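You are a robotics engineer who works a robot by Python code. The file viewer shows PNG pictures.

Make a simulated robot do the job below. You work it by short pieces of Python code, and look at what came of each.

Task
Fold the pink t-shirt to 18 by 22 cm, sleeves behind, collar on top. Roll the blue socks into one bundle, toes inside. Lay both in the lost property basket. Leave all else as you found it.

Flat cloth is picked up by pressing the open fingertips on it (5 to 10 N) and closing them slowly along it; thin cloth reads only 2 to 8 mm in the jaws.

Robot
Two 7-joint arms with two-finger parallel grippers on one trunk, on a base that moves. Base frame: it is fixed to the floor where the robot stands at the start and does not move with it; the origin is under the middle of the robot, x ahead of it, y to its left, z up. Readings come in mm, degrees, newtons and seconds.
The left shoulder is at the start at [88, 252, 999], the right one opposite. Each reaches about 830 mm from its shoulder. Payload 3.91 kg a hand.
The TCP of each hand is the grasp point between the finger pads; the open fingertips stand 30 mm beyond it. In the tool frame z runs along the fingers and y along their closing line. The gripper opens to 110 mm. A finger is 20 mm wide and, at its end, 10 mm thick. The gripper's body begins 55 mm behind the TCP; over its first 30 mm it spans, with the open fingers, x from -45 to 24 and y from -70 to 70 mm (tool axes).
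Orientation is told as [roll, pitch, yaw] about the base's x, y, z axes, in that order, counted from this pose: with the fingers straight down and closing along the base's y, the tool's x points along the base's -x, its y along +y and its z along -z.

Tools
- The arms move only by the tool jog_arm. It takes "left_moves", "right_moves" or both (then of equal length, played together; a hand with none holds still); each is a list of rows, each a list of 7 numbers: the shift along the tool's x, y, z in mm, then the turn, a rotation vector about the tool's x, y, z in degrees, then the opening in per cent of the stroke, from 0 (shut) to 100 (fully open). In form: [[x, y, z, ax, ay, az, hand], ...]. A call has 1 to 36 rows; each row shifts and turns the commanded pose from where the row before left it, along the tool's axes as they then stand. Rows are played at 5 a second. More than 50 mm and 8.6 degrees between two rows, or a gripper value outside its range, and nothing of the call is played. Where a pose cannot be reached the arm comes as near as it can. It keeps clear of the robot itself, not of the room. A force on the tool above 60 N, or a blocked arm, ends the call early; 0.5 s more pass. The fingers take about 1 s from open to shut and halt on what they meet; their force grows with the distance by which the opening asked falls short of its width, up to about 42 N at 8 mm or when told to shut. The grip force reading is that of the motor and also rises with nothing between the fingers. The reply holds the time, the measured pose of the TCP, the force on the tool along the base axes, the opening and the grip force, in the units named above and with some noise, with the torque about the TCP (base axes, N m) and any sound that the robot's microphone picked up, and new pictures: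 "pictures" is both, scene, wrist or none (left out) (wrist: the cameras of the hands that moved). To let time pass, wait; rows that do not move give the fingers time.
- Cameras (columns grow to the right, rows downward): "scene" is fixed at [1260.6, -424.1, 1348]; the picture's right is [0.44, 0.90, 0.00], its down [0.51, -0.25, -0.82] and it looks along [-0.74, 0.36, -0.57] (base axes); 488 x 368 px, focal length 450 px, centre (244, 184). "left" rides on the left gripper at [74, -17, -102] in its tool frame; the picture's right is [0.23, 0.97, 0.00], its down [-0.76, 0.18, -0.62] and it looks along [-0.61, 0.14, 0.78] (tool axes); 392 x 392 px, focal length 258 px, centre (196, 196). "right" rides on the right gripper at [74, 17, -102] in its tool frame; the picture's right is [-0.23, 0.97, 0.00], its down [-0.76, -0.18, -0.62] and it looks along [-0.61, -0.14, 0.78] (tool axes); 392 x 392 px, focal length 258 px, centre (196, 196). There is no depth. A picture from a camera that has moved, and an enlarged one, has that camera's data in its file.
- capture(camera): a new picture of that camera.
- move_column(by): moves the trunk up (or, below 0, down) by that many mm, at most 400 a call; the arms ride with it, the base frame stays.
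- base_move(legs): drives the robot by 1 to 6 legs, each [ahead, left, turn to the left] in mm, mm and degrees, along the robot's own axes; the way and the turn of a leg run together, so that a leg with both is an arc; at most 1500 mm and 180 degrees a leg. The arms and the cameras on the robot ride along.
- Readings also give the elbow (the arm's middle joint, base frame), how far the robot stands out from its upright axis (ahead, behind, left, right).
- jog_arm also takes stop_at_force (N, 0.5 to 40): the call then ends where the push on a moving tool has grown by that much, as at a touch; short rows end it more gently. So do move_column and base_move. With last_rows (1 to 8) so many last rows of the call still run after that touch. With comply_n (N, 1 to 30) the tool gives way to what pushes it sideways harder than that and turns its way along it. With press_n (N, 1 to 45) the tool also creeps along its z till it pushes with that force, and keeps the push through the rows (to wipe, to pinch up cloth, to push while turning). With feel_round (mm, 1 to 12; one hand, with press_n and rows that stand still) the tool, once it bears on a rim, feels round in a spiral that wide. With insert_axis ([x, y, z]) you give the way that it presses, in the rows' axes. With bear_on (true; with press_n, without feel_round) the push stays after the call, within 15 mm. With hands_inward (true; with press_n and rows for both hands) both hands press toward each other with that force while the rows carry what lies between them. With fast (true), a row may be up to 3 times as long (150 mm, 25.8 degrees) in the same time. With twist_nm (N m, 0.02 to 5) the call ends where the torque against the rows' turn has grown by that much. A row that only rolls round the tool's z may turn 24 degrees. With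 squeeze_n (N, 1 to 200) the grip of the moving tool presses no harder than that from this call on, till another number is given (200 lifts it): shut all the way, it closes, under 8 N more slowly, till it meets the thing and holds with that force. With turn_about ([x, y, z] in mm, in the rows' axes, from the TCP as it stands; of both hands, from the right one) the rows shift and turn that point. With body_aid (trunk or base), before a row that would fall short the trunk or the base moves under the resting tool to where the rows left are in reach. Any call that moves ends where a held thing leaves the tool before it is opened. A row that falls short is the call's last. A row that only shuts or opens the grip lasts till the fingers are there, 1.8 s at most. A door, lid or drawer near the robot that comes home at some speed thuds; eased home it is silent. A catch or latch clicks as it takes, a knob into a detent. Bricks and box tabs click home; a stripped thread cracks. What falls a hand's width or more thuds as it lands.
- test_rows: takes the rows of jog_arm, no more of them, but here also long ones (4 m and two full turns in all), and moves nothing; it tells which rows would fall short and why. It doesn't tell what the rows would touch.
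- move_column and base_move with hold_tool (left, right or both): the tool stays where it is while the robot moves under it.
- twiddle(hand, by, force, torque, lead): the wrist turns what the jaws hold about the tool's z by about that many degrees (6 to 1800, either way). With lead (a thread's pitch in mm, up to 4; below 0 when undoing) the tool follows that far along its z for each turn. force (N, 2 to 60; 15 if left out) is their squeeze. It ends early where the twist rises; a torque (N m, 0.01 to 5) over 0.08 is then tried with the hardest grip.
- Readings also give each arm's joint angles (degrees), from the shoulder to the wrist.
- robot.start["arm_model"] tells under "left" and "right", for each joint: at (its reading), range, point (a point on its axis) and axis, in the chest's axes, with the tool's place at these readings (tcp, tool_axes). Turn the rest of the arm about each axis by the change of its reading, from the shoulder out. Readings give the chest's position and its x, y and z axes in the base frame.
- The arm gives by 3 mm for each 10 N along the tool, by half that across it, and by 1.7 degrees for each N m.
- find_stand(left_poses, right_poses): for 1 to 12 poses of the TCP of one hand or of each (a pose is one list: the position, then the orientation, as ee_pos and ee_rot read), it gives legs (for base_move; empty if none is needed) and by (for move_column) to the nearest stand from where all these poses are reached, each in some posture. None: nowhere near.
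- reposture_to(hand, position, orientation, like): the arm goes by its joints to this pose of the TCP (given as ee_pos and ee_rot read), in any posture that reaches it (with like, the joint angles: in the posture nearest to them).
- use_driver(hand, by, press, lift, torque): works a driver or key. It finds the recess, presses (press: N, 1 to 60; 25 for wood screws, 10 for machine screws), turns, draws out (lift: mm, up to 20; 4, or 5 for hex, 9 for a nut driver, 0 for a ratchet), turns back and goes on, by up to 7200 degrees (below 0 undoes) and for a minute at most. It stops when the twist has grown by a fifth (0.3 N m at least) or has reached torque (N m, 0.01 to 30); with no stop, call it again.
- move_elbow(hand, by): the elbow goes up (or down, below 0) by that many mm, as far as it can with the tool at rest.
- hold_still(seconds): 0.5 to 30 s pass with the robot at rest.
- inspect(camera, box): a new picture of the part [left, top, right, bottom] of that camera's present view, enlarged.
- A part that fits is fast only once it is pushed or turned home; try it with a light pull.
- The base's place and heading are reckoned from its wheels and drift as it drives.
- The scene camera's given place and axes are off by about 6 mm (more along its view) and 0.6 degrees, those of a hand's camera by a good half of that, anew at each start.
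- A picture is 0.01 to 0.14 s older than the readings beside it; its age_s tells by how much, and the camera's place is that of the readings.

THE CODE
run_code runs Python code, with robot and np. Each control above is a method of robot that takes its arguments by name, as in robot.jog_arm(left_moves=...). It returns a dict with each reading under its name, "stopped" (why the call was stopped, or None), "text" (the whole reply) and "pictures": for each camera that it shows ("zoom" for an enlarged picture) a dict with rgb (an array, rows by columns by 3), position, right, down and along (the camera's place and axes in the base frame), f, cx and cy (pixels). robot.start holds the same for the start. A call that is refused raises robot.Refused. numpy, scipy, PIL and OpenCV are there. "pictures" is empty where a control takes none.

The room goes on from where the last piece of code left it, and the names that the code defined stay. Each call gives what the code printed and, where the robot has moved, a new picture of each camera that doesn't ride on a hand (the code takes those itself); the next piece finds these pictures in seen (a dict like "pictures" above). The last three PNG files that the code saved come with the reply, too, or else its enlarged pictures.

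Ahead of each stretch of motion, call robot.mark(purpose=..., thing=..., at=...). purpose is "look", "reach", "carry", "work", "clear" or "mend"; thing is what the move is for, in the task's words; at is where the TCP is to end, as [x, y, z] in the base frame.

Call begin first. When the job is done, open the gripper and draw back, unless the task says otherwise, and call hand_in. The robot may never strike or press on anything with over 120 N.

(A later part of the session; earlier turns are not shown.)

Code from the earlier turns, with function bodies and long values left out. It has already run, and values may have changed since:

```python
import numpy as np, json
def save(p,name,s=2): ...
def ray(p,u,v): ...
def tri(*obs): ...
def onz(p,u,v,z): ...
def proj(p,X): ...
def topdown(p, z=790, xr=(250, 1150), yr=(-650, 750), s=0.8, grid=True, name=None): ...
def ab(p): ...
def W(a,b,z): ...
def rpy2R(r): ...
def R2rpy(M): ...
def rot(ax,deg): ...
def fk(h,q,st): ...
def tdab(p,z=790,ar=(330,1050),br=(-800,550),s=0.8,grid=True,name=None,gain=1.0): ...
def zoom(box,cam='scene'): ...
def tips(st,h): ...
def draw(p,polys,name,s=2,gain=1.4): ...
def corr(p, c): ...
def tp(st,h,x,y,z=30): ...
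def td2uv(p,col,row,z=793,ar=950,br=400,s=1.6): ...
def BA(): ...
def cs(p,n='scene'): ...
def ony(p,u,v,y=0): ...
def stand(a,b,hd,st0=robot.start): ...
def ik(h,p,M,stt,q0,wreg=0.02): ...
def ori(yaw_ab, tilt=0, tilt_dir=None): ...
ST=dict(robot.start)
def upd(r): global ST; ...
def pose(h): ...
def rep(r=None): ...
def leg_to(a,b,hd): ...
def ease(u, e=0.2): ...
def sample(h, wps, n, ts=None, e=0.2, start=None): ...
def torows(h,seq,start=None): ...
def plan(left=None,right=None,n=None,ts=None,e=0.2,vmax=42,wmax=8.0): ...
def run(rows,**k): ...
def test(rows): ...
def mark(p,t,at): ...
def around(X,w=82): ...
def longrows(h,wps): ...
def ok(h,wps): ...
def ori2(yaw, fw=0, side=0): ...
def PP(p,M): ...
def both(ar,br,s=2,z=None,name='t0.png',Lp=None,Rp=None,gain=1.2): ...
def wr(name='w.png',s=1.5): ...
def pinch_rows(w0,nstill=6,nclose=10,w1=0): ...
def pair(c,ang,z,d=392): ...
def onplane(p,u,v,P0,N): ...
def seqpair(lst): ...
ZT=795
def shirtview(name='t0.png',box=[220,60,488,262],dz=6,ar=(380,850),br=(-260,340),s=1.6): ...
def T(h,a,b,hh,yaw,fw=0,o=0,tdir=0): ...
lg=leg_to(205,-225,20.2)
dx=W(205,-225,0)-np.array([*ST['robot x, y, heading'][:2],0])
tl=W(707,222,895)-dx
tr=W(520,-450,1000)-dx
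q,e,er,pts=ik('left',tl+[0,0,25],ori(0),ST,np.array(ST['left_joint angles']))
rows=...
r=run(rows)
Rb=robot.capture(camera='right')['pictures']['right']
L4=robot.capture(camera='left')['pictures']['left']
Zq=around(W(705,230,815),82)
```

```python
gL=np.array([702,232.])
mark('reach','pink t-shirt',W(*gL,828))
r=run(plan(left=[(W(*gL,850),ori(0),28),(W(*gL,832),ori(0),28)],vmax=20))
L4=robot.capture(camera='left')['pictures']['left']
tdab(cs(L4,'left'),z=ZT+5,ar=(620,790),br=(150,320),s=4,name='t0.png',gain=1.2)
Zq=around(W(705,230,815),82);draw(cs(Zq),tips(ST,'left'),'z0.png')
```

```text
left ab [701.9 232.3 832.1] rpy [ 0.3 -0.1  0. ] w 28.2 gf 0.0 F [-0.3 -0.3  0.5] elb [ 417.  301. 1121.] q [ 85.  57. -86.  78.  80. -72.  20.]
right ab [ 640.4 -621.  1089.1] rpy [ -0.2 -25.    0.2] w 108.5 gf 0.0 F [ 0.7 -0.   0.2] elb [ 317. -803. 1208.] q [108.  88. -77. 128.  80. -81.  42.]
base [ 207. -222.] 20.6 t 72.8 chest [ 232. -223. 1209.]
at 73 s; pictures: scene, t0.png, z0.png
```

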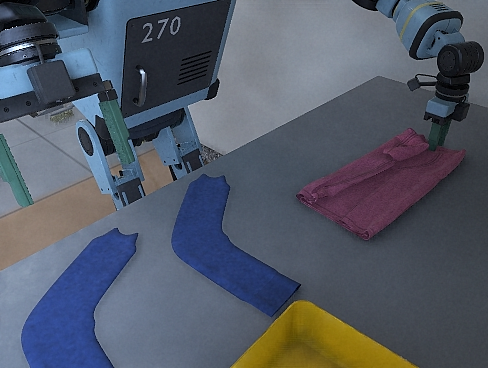

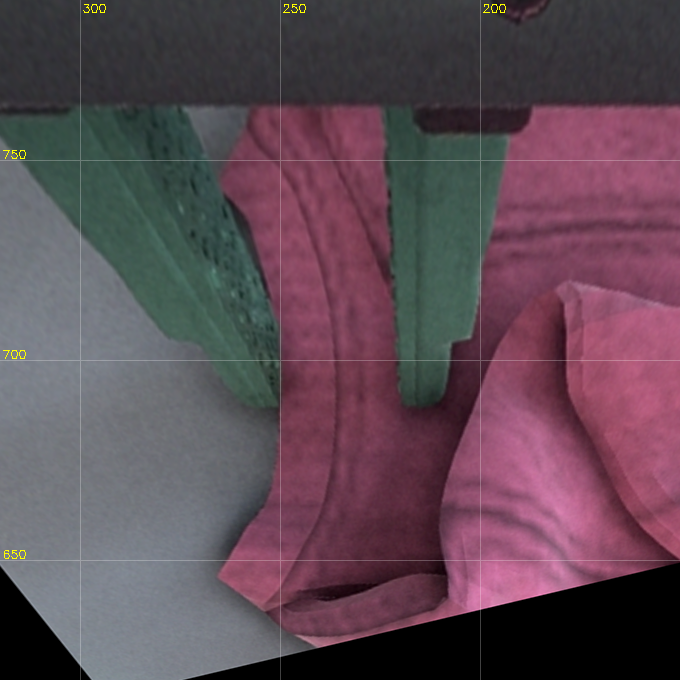

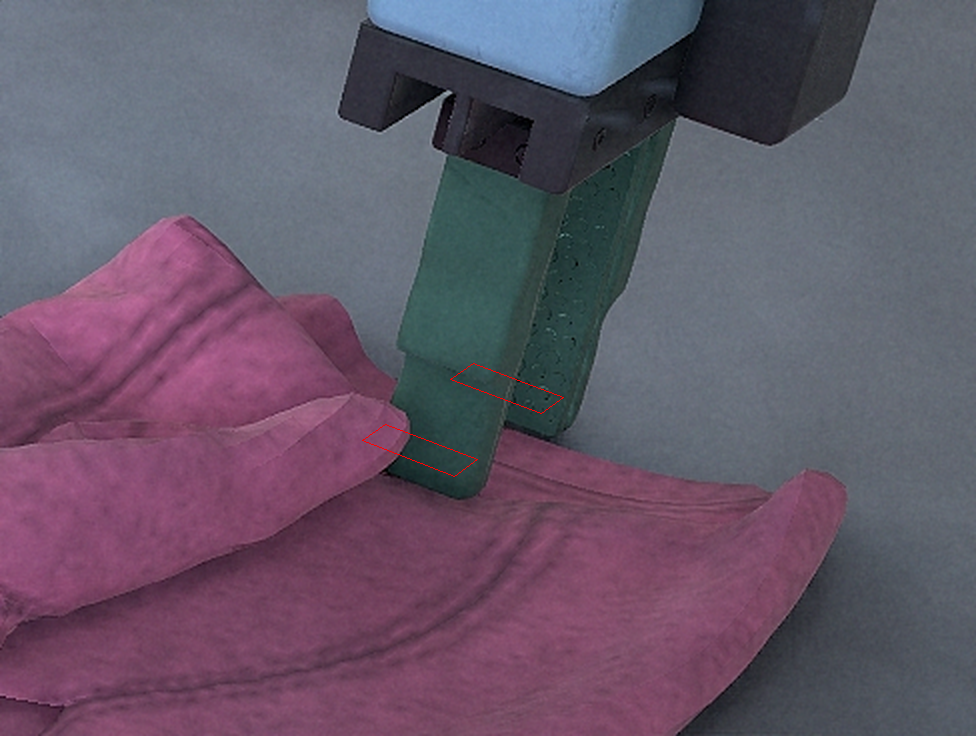

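```python
mark('work','pink t-shirt',W(*gL,828))
r=run({'left_moves':pinch_rows(28,5,8)+[[0]*7]},press_n=7)
save(zoom([90,40,320,270],'left'),'z1.png')
Zq=around(W(705,230,815),82);save(Zq,'z0.png')
```

```text
left ab [702.7 231.2 831. ] rpy [-0.3 -0.5 -0.1] w 0.0 gf 32.8 F [-0.8 -0.7  6.6] elb [ 417.  300. 1120.] q [ 85.  57. -85.  78.  80. -72.  19.]
right ab [ 639.7 -621.3 1089.4] rpy [ -0.2 -25.    0.2] w 108.5 gf 0.0 F [ 0.6 -0.1  0.3] elb [ 317. -803. 1208.] q [108.  88. -77. 128.  80. -81.  42.]
base [ 207. -222.] 20.6 t 78.0 chest [ 231. -224. 1209.]
at 78 s; pictures: scene, z1.png, z0.png
```

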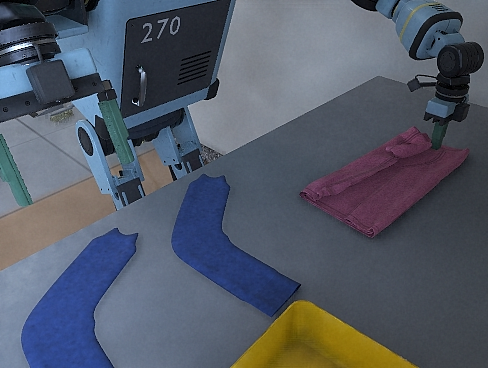

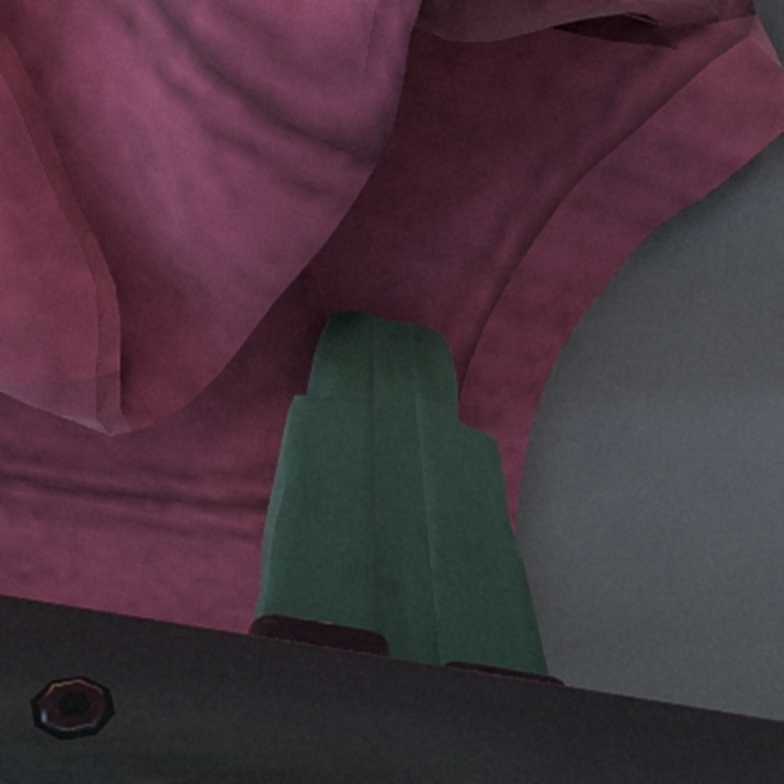

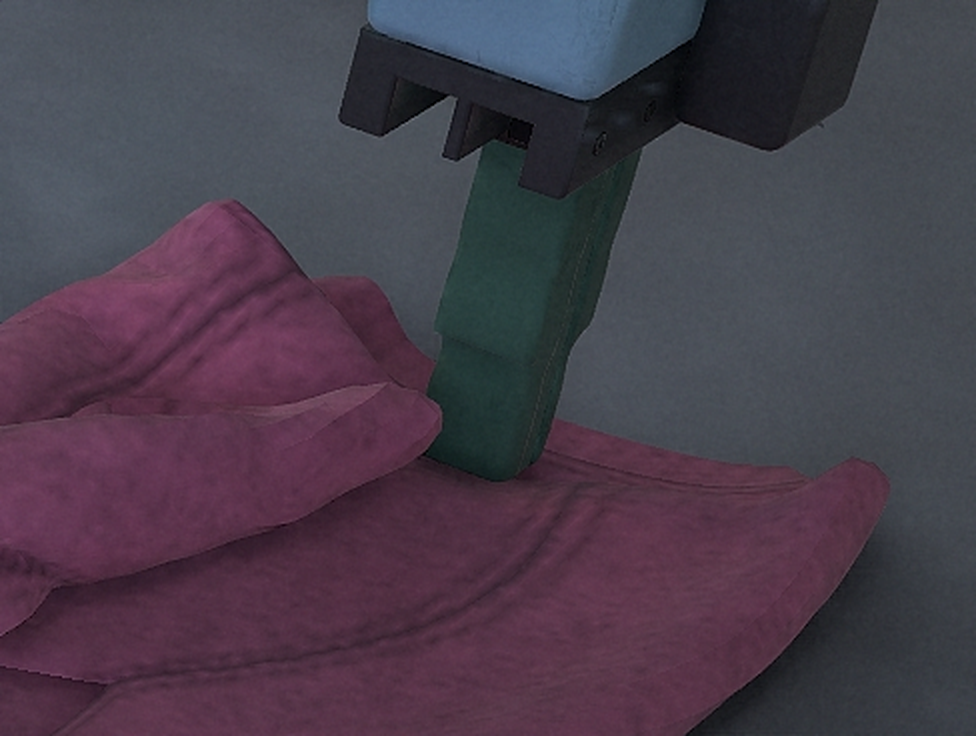

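```python
gL=np.array([684,247.])
mark('mend','pink t-shirt',W(*gL,829))
r=run(plan(left=[(W(702,233,845),ori(0),3),(W(686,246,846),ori(0),24),(W(*gL,833),ori(0),24)],n=8,ts=[2,5,8],e=0.1))
L4=robot.capture(camera='left')['pictures']['left']
tdab(cs(L4,'left'),z=ZT+5,ar=(610,770),br=(160,330),s=4,name='t0.png',gain=1.2)
Zq=around(W(705,240,815),82);save(Zq,'z0.png');print(ST['left_ft_torque'])
```

```text
left ab [683.  247.5 830.5] rpy [ 0.4  0.2 -0.1] w 23.8 gf 0.1 F [-0.6  0.1  3.9] elb [ 401.  311. 1123.] q [ 84.  60. -85.  81.  80. -72.  19.]
right ab [ 639.9 -621.  1089.6] rpy [ -0.2 -25.    0.2] w 108.5 gf 0.0 F [0.4 0.2 0. ] elb [ 317. -803. 1209.] q [108.  88. -77. 128.  80. -81.  42.]
base [ 207. -222.] 20.6 t 79.9 chest [ 232. -223. 1209.]
[-0.05, -0.01, 0.0]
at 80 s; pictures: scene, t0.png, z0.png
```

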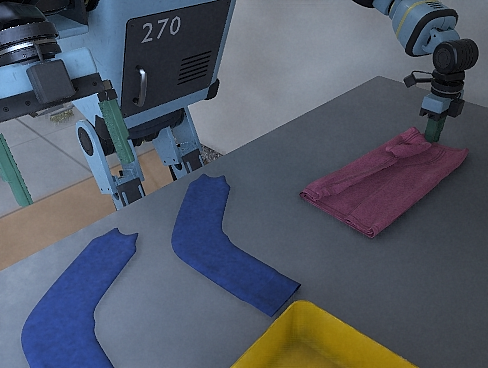

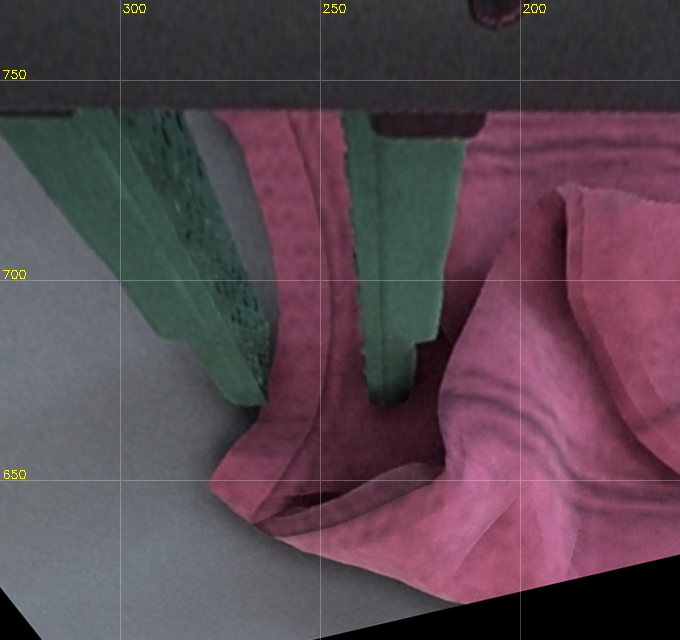

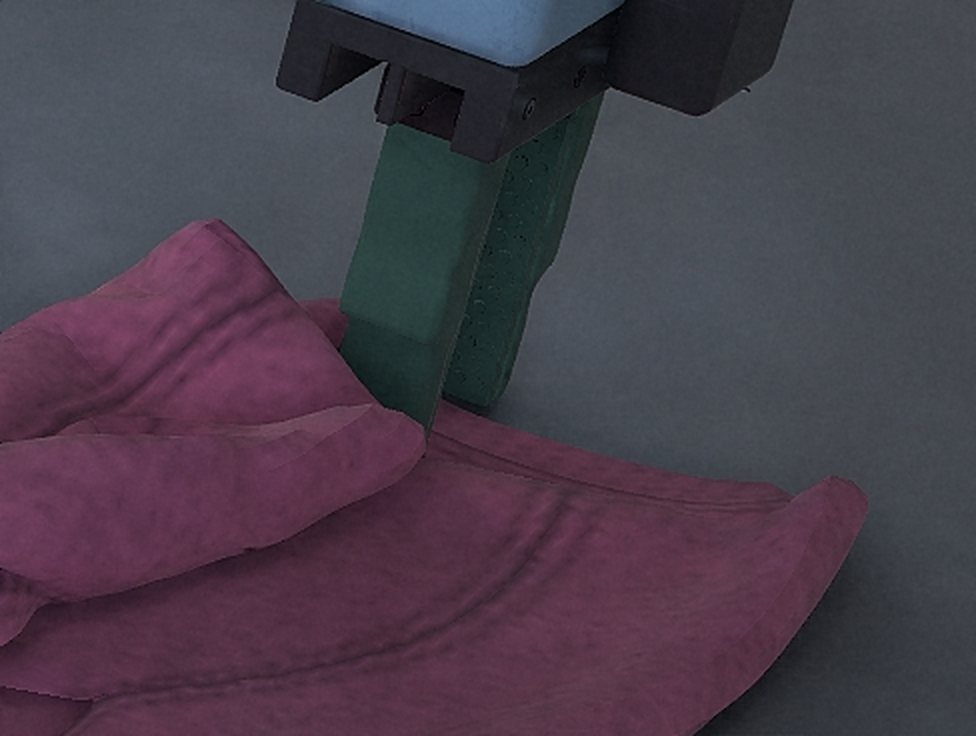

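```python
gL=np.array([681,240.5])
r=run(plan(left=[(W(683,247,838),ori(0),24),(W(681.5,241,838),ori(0),24),(W(*gL,833),ori(0),24)],n=4,e=0))
L4=robot.capture(camera='left')['pictures']['left']
tdab(cs(L4,'left'),z=ZT+5,ar=(610,770),br=(160,330),s=4,name='t0.png',gain=1.2)
r=run({'left_moves':pinch_rows(24,4,8)+[[0]*7]},press_n=8)
save(zoom([90,40,320,270],'left'),'z1.png')
Zq=around(W(705,240,815),82);save(Zq,'z0.png')
```

```text
left ab [681.2 240.5 831.4] rpy [ 0.1  0.  -0.2] w 23.8 gf 0.0 F [ 0.1 -0.3  0.2] elb [ 399.  312. 1123.] q [ 83.  61. -84.  82.  80. -72.  20.]
right ab [ 640.3 -620.9 1089.2] rpy [ -0.2 -25.    0.2] w 108.5 gf 0.1 F [ 0.5  0.  -0.3] elb [ 317. -804. 1208.] q [108.  88. -77. 128.  80. -81.  42.]
base [ 207. -222.] 20.6 t 81.1 chest [ 232. -223. 1209.]
left ab [682.  240.3 830.4] rpy [-0.2 -0.1 -0.1] w 0.0 gf 32.6 F [-0.6 -1.7  7.6] elb [ 400.  312. 1122.] q [ 83.  60. -84.  82.  80. -72.  20.]
right ab [ 639.8 -621.2 1089.1] rpy [ -0.1 -25.    0.2] w 108.5 gf 0.0 F [0.3 0.  0. ] elb [ 317. -804. 1208.] q [108.  88. -77. 128.  80. -81.  42.]
base [ 207. -222.] 20.6 t 85.3 chest [ 232. -224. 1209.]
at 85 s; pictures: scene, t0.png, z1.png, z0.png
```

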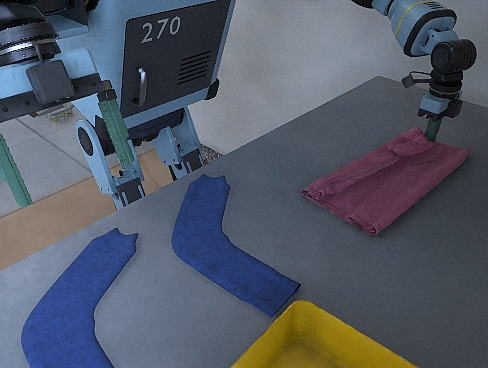

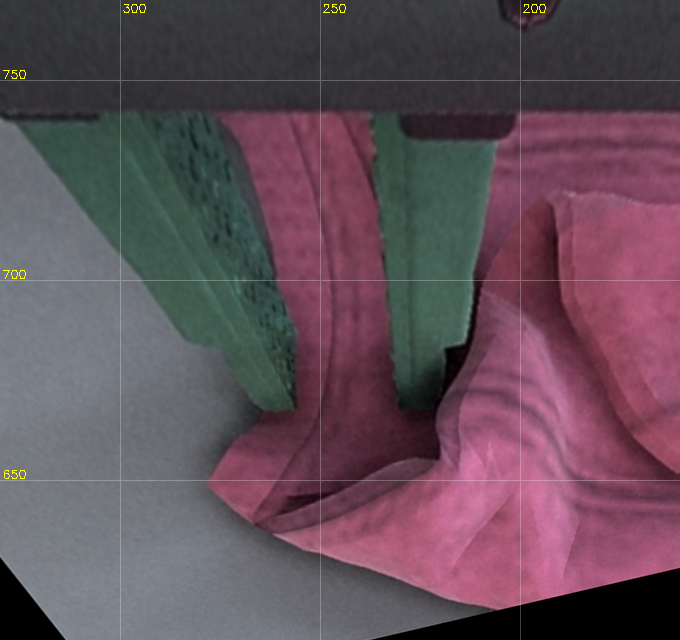

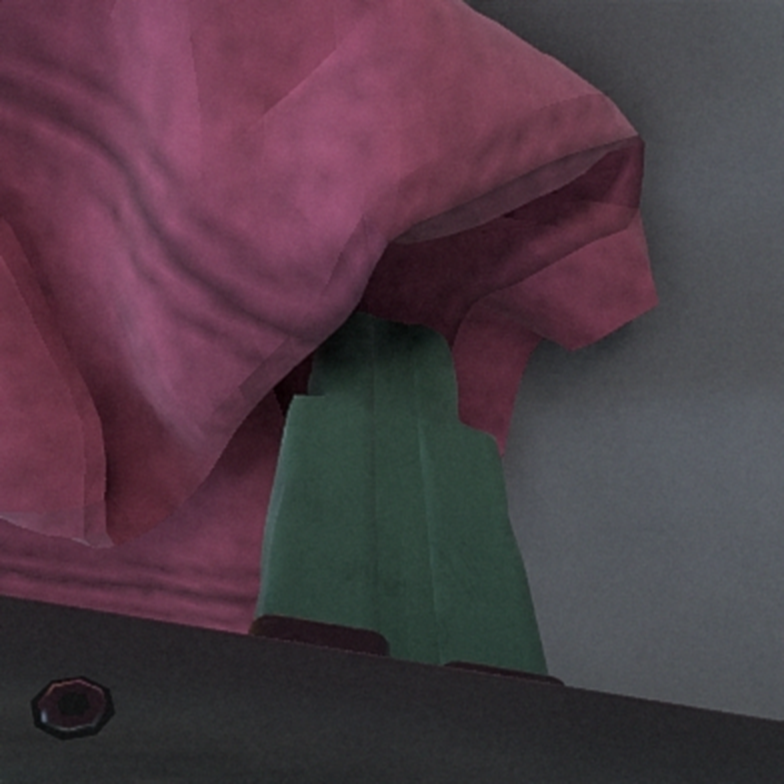

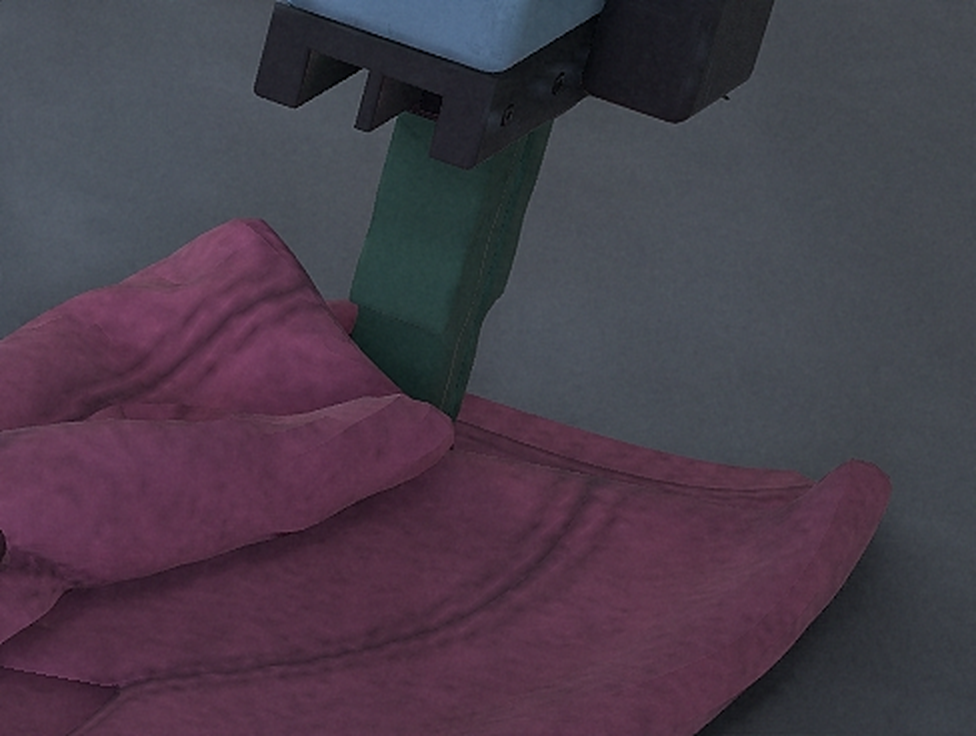

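```python
mark('reach','pink t-shirt',W(692,-128,830))
r=run(plan(left=[(W(682,243,875),ori(0),4),(W(686,170,915),ori(0),25),(W(692,-60,905),ori(0),50),(W(692,-125,870),ori(0),50)]))
L4=robot.capture(camera='left')['pictures']['left']
tdab(cs(L4,'left'),z=ZT+5,ar=(590,810),br=(-230,-10),s=3.5,name='t1.png',gain=1.2)
Z=shirtview();save(Z,'z0.png')
```

```text
left ab [ 692.4 -124.   863.4] rpy [0.3 0.2 0.2] w 48.6 gf 0.2 F [ 0.1 -0.3 -0.5] elb [ 535.  138. 1088.] q [ 88.  22. -86.  88.  70. -86.  64.]
right ab [ 640.2 -620.9 1089.3] rpy [ -0.2 -25.    0.3] w 108.5 gf 0.0 F [ 0.5 -0.1  0. ] elb [ 317. -804. 1208.] q [108.  88. -77. 128.  80. -81.  42.]
base [ 207. -222.] 20.6 t 88.7 chest [ 232. -223. 1209.]
at 89 s; pictures: scene, t1.png, t0.png, z0.png
```

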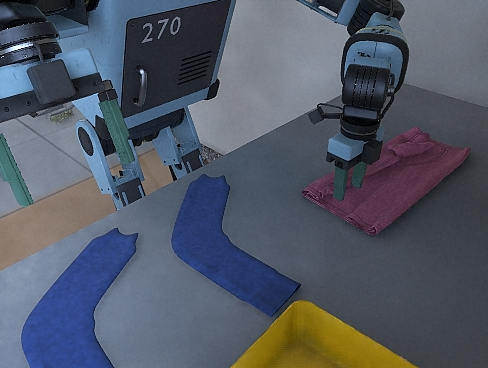

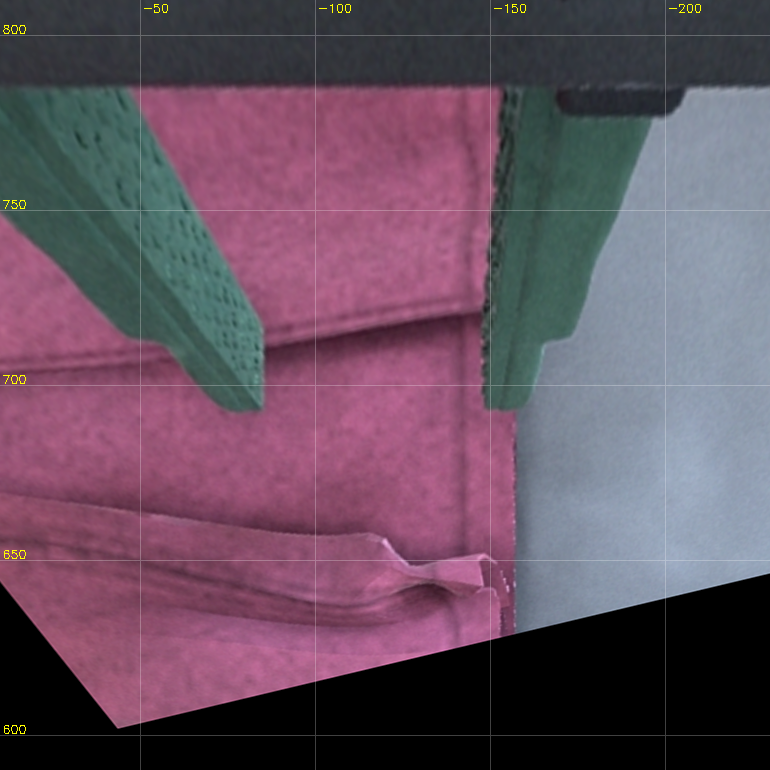

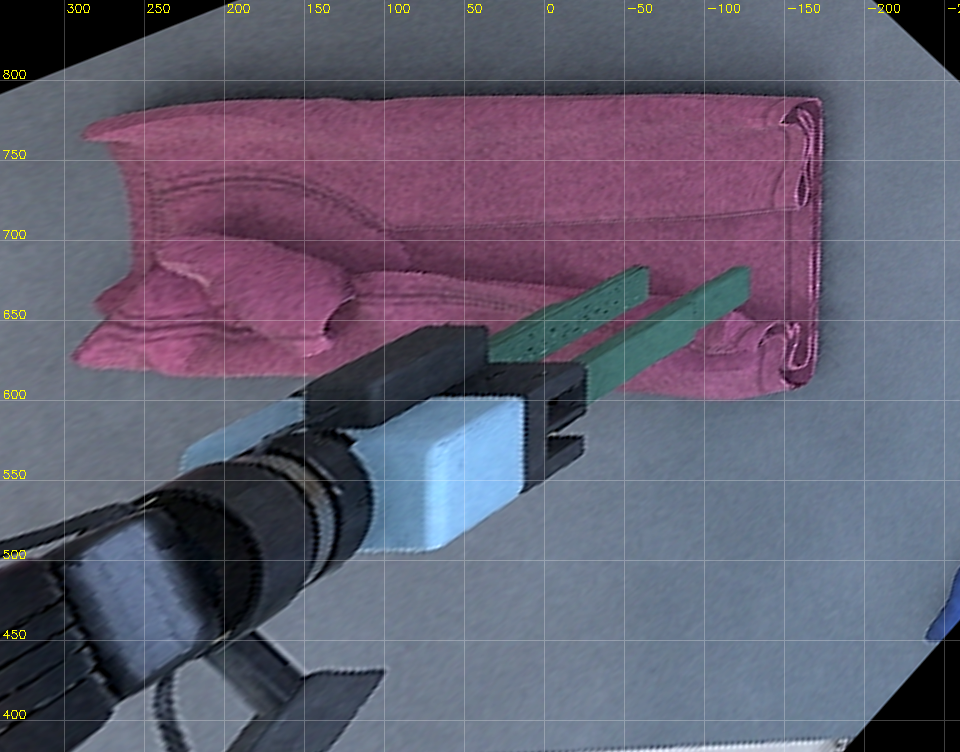

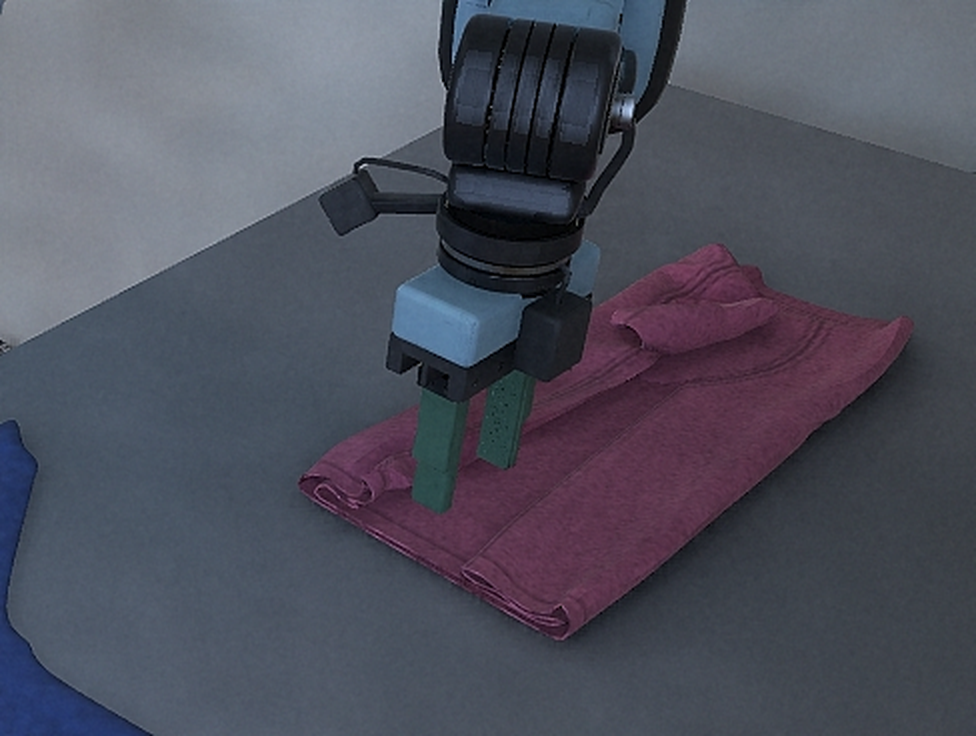

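```python
gL=np.array([692,-123.])
r=run(plan(left=[(W(*gL,834),ori(0),49)],n=3))
mark('work','pink t-shirt',W(*gL,829))
r=run({'left_moves':pinch_rows(49,5,10)+[[0]*7]},press_n=7)
save(zoom([60,30,330,300],'left'),'z1.png')
Z=shirtview();save(Z,'z0.png')
```

```text
left ab [ 692.2 -122.9  834.1] rpy [-0.1  0.   0.2] w 48.6 gf 0.1 F [ 0.   0.1 -0.5] elb [ 530.  135. 1074.] q [ 85.  21. -87.  86.  68. -83.  63.]
right ab [ 640.1 -621.  1089.2] rpy [ -0.2 -25.    0.2] w 108.5 gf 0.0 F [ 0.6 -0.1  0. ] elb [ 317. -804. 1208.] q [108.  88. -77. 128.  80. -81.  42.]
base [ 207. -222.] 20.6 t 89.8 chest [ 232. -223. 1209.]
left ab [ 692.5 -124.6  830.2] rpy [-0.2  0.  -0.1] w 4.8 gf 8.3 F [-0.4  0.3  7.3] elb [ 529.  133. 1071.] q [ 85.  21. -87.  85.  68. -82.  63.]
right ab [ 639.6 -621.1 1089.5] rpy [ -0.2 -25.1   0.2] w 108.5 gf 0.0 F [ 0.4 -0.   0. ] elb [ 317. -804. 1208.] q [108.  88. -77. 128.  80. -81.  42.]
base [ 207. -222.] 20.6 t 98.5 chest [ 231. -223. 1209.]
at 99 s; pictures: scene, z1.png, t0.png, z0.png
```

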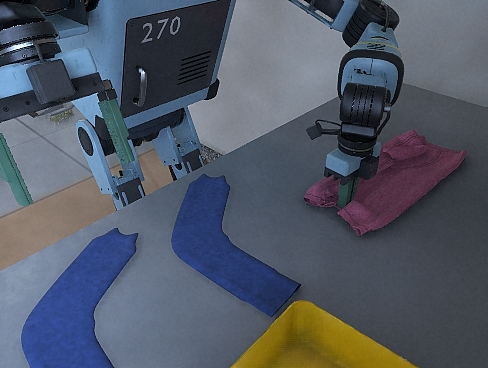

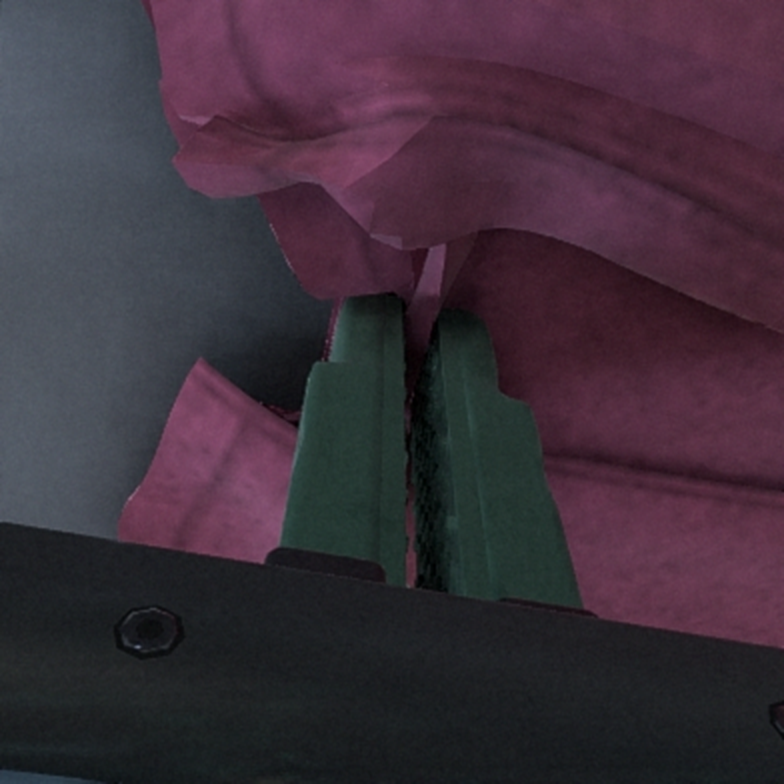

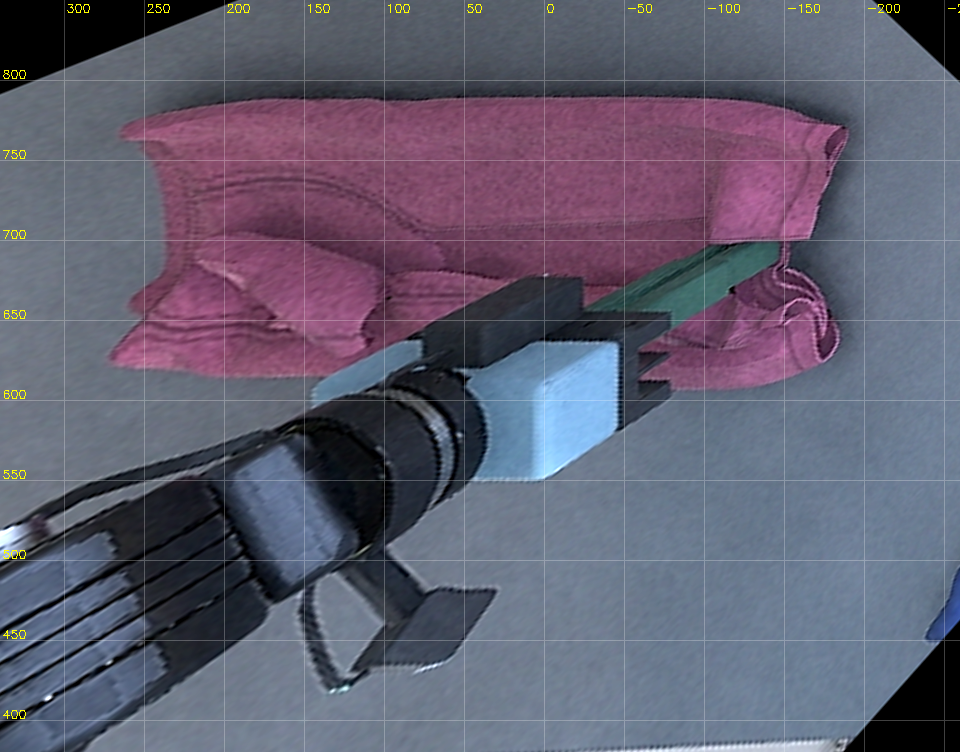

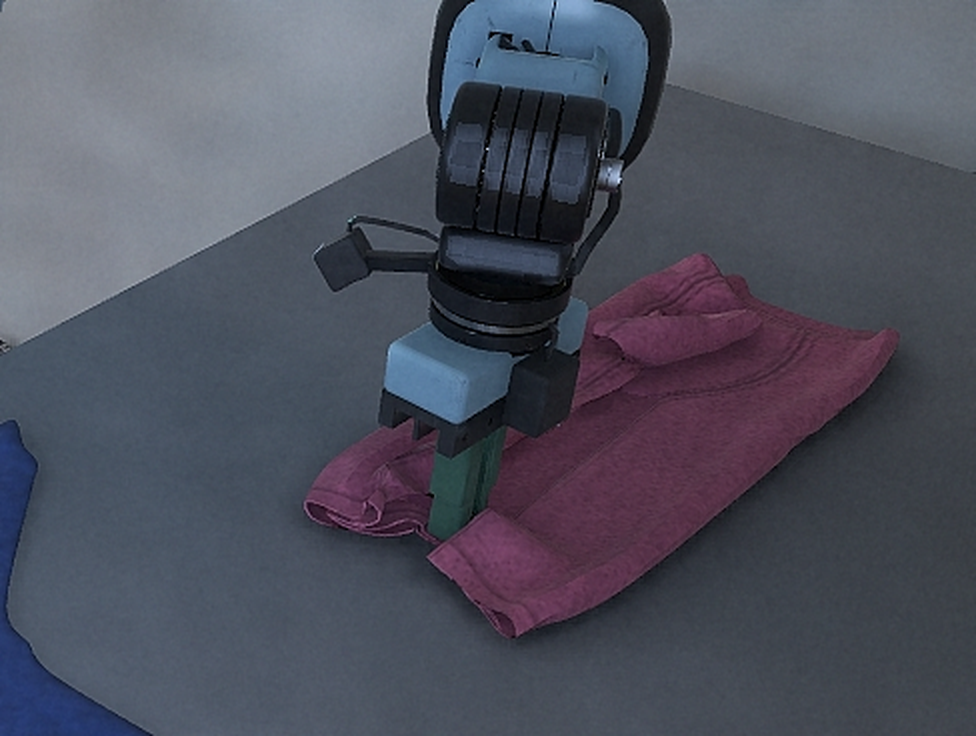

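```python
def TS(h,a,b,hh,yaw,side=0,o=0,fw=0):
    M=ori2(yaw,fw,side);z0=800 if h=='left' else 797
    return (W(a,b,z0+hh)-30*M[:,2],M,o)
wl=[TS('left',693,-116,38,0),TS('left',693,-55,112,0,-4),TS('left',693,35,172,0,-12),TS('left',693,75,160,0,-18)]
mark('work','pink t-shirt',W(693,220,865))
rows=plan(left=wl,vmax=22,e=0.15);rows['left_moves']=[[0]*7]*2+rows['left_moves'];test(rows)
r=run(rows)
save(robot.capture(camera='left')['pictures']['left'],'z1.png')
save(zoom([250,50,488,230]),'z0.png')
```

```text
every row is in reach
left ab [691.9  84.3 986.1] rpy [-17.8  -0.1   0.3] w 4.6 gf 8.0 F [-0.1 -0.5 -0.3] elb [ 427.  300. 1143.] q [ 90.  57. -69.  98.  94. -85.  37.]
right ab [ 640.2 -621.1 1089.3] rpy [ -0.2 -25.    0.2] w 108.5 gf 0.1 F [0.2 0.  0.2] elb [ 317. -804. 1208.] q [108.  88. -77. 128.  80. -81.  42.]
base [ 207. -222.] 20.6 t 102.6 chest [ 232. -223. 1209.]
at 103 s; pictures: scene, z1.png, z0.png
```

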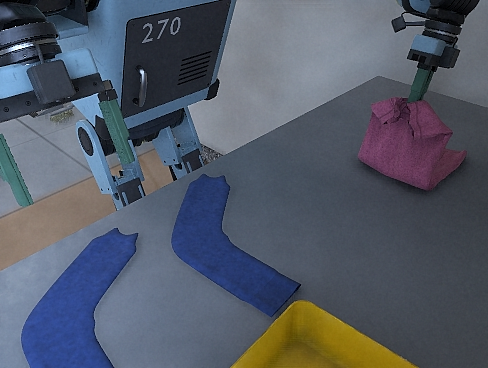

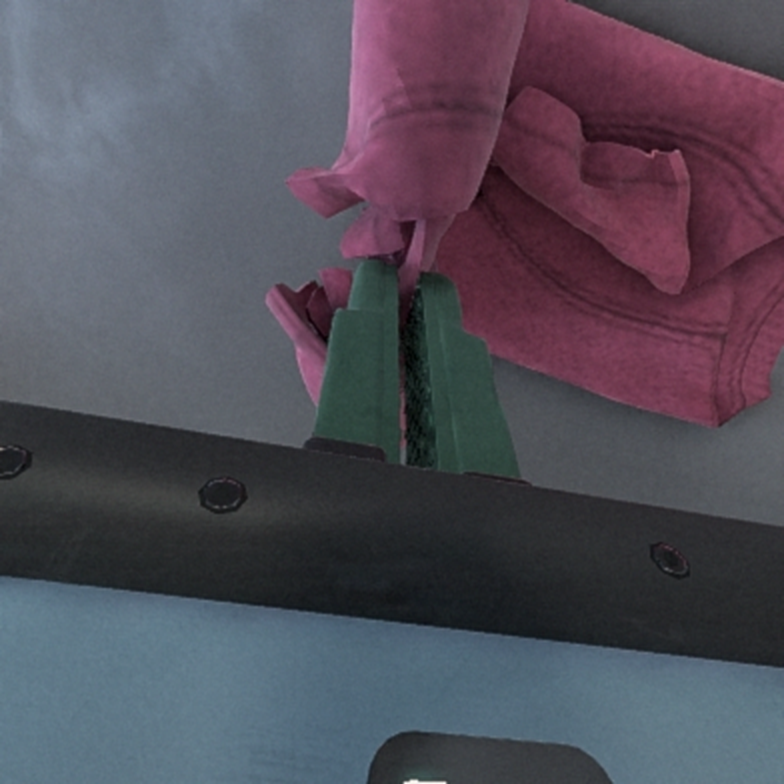

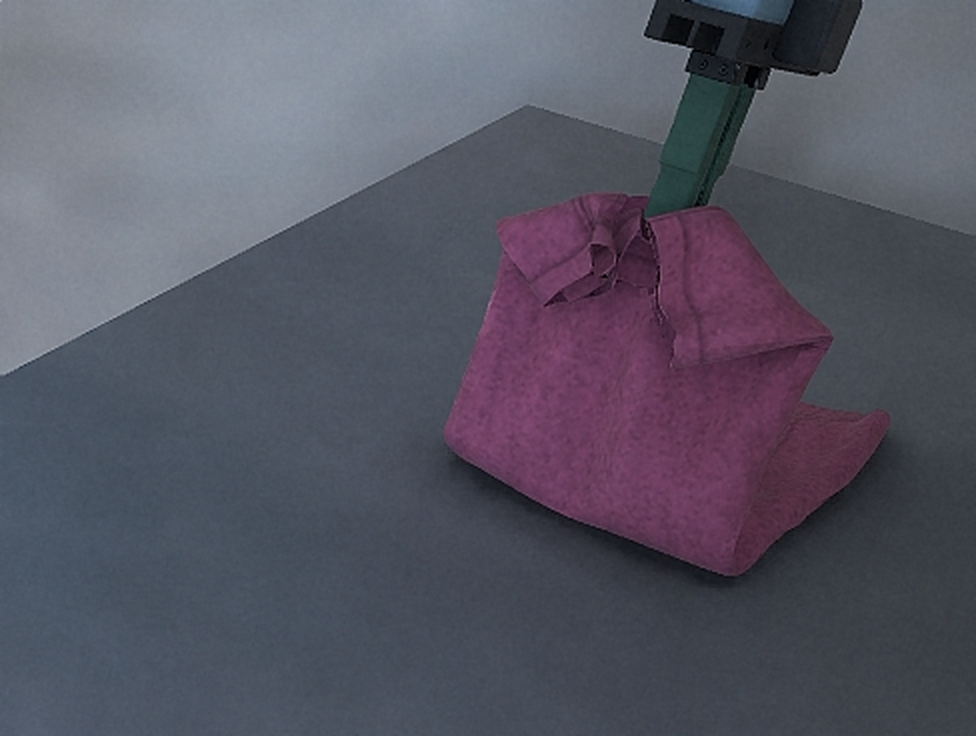

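```python
Z=zoom([250,50,488,230]);print(ab(onz(cs(Z),447/2,440/2,ZT+10)),ab(onz(cs(Z),738/2,570/2,ZT+10)))
wl=[TS('left',695,140,108,0,-30),TS('left',697,200,48,0,-42),TS('left',697,205,38,0,-45)]
rows=plan(left=wl,vmax=18,e=0.2);test(rows)
r=run(rows)
save(robot.capture(camera='left')['pictures']['left'],'z1.png')
Z=shirtview(box=[320,90,488,217],ar=(560,860),br=(-20,340),s=2.6,dz=12);save(Z,'z0.png')
```

```text
[612.51159575  38.05011519 805.        ] [788.87431287  38.42101658 805.        ]
every row is in reach
left ab [697.2 226.2 859. ] rpy [-44.7   0.   -0.3] w 4.4 gf 7.6 F [-0.2 -0.6  0.1] elb [ 410.  291. 1080.] q [ 71.  54. -60.  52. 119. -85. -16.]
right ab [ 640.2 -621.1 1089.2] rpy [ -0.2 -25.    0.2] w 108.5 gf 0.2 F [ 0.4 -0.1  0.2] elb [ 317. -804. 1208.] q [108.  88. -77. 128.  80. -81.  42.]
base [ 207. -222.] 20.6 t 106.4 chest [ 232. -223. 1209.]
at 106 s; pictures: scene, z1.png, t0.png, z0.png
```

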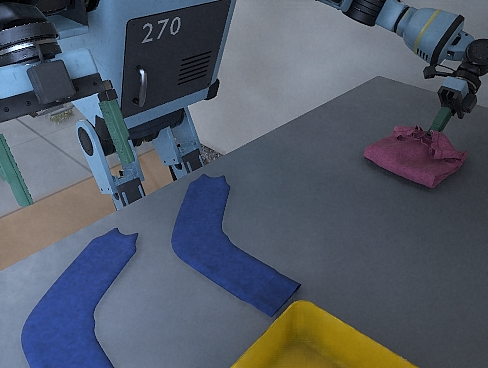

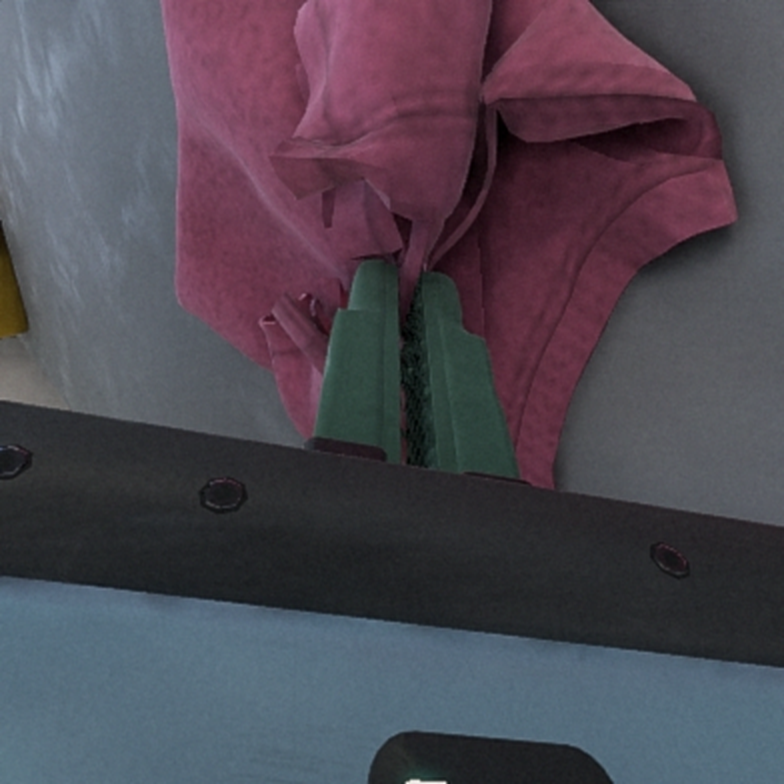

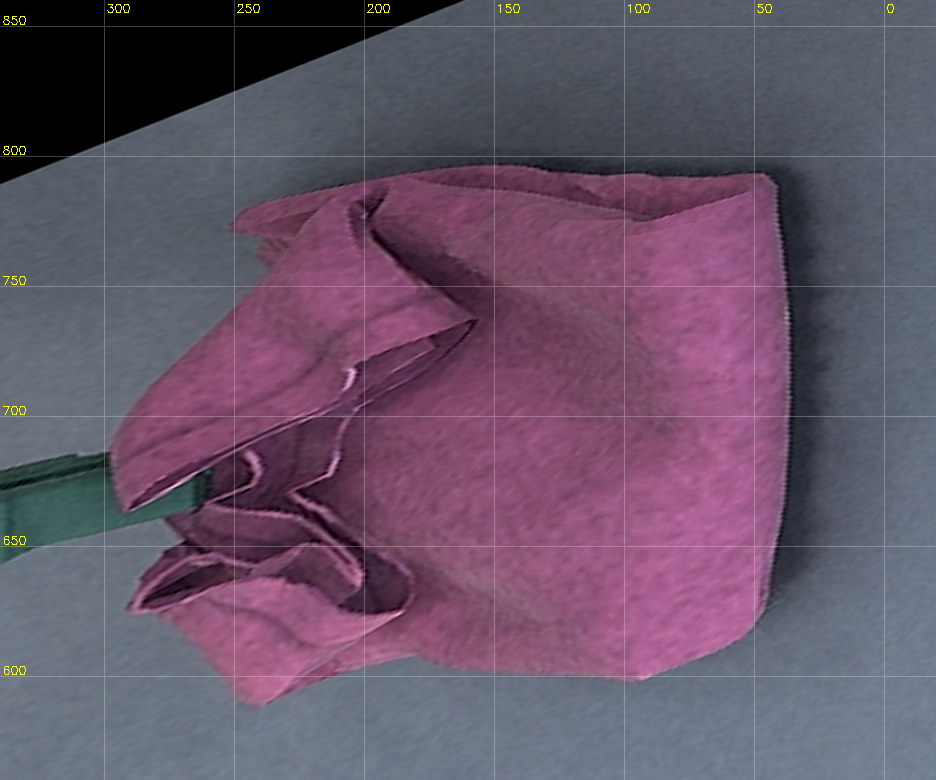

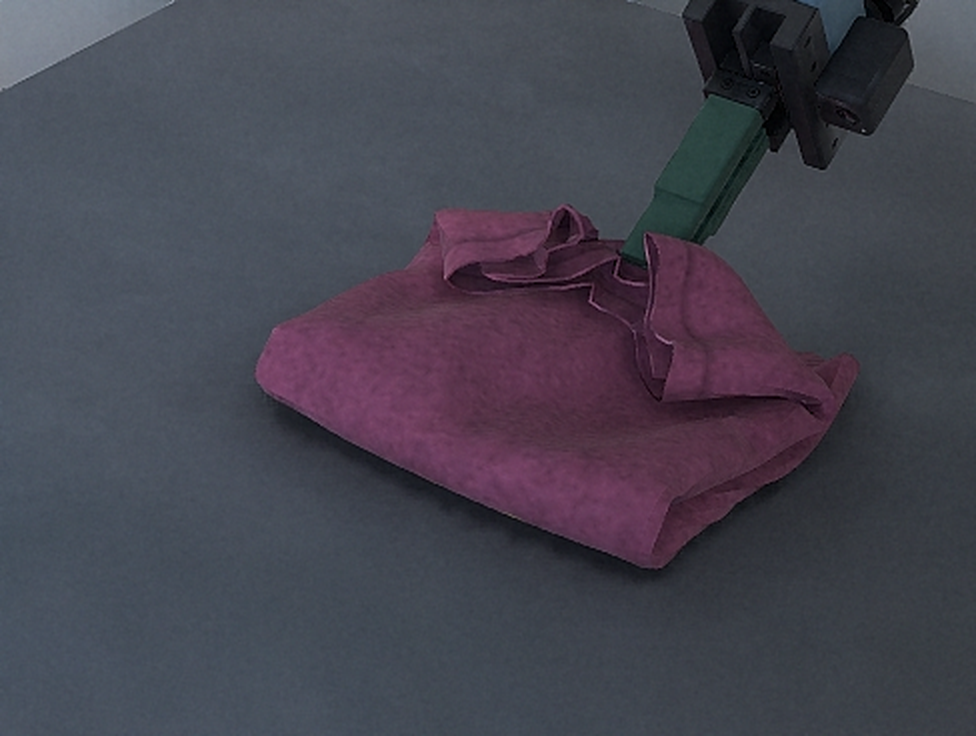

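```python
mark('clear','pink t-shirt',W(697,270,930))
wl=[TS('left',697,210,36,0,-45,26),TS('left',697,240,62,0,-42,34),TS('left',697,235,115,0,-25,45)]
r=run(plan(left=wl,n=10,ts=[3,6,10],e=0.1))
mark('reach','pink t-shirt',W(700,30,840))
wl=[TS('left',698,120,135,0,10,60),TS('left',700,10,85,0,42,66)]
rows=plan(left=wl);test(rows);r=run(rows)
save(robot.capture(camera='left')['pictures']['left'],'z1.png')
Z=shirtview(box=[320,90,488,217],ar=(560,860),br=(-20,340),s=2.6,dz=12);save(Z,'z0.png')
```

```text
left ab [696.8 248.1 941.8] rpy [-25.3   0.2   0.3] w 43.5 gf 0.0 F [-0.6 -0.1 -0.3] elb [ 389.  320. 1135.] q [ 83.  63. -65.  72. 104. -86.   3.]
right ab [ 640.1 -620.9 1089.1] rpy [ -0.2 -25.    0.3] w 108.5 gf 0.1 F [0.5 0.2 0.4] elb [ 317. -804. 1208.] q [108.  88. -77. 128.  80. -81.  42.]
base [ 207. -222.] 20.6 t 108.9 chest [ 232. -223. 1209.]
every row is in reach
left ab [699.5  -9.9 907.4] rpy [42.  -0.1 -0.2] w 65.5 gf 0.0 F [-0.2 -0.   0.1] elb [ 562.  112. 1169.] q [ 105.   17. -112.   85.   72. -106.   68.]
right ab [ 640.1 -620.9 1089.2] rpy [ -0.2 -25.    0.3] w 108.5 gf 0.0 F [ 0.7 -0.1 -0.1] elb [ 317. -804. 1208.] q [108.  88. -77. 128.  80. -81.  42.]
base [ 207. -222.] 20.6 t 111.5 chest [ 232. -223. 1209.]
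at 111 s; pictures: scene, z1.png, t0.png, z0.png
```

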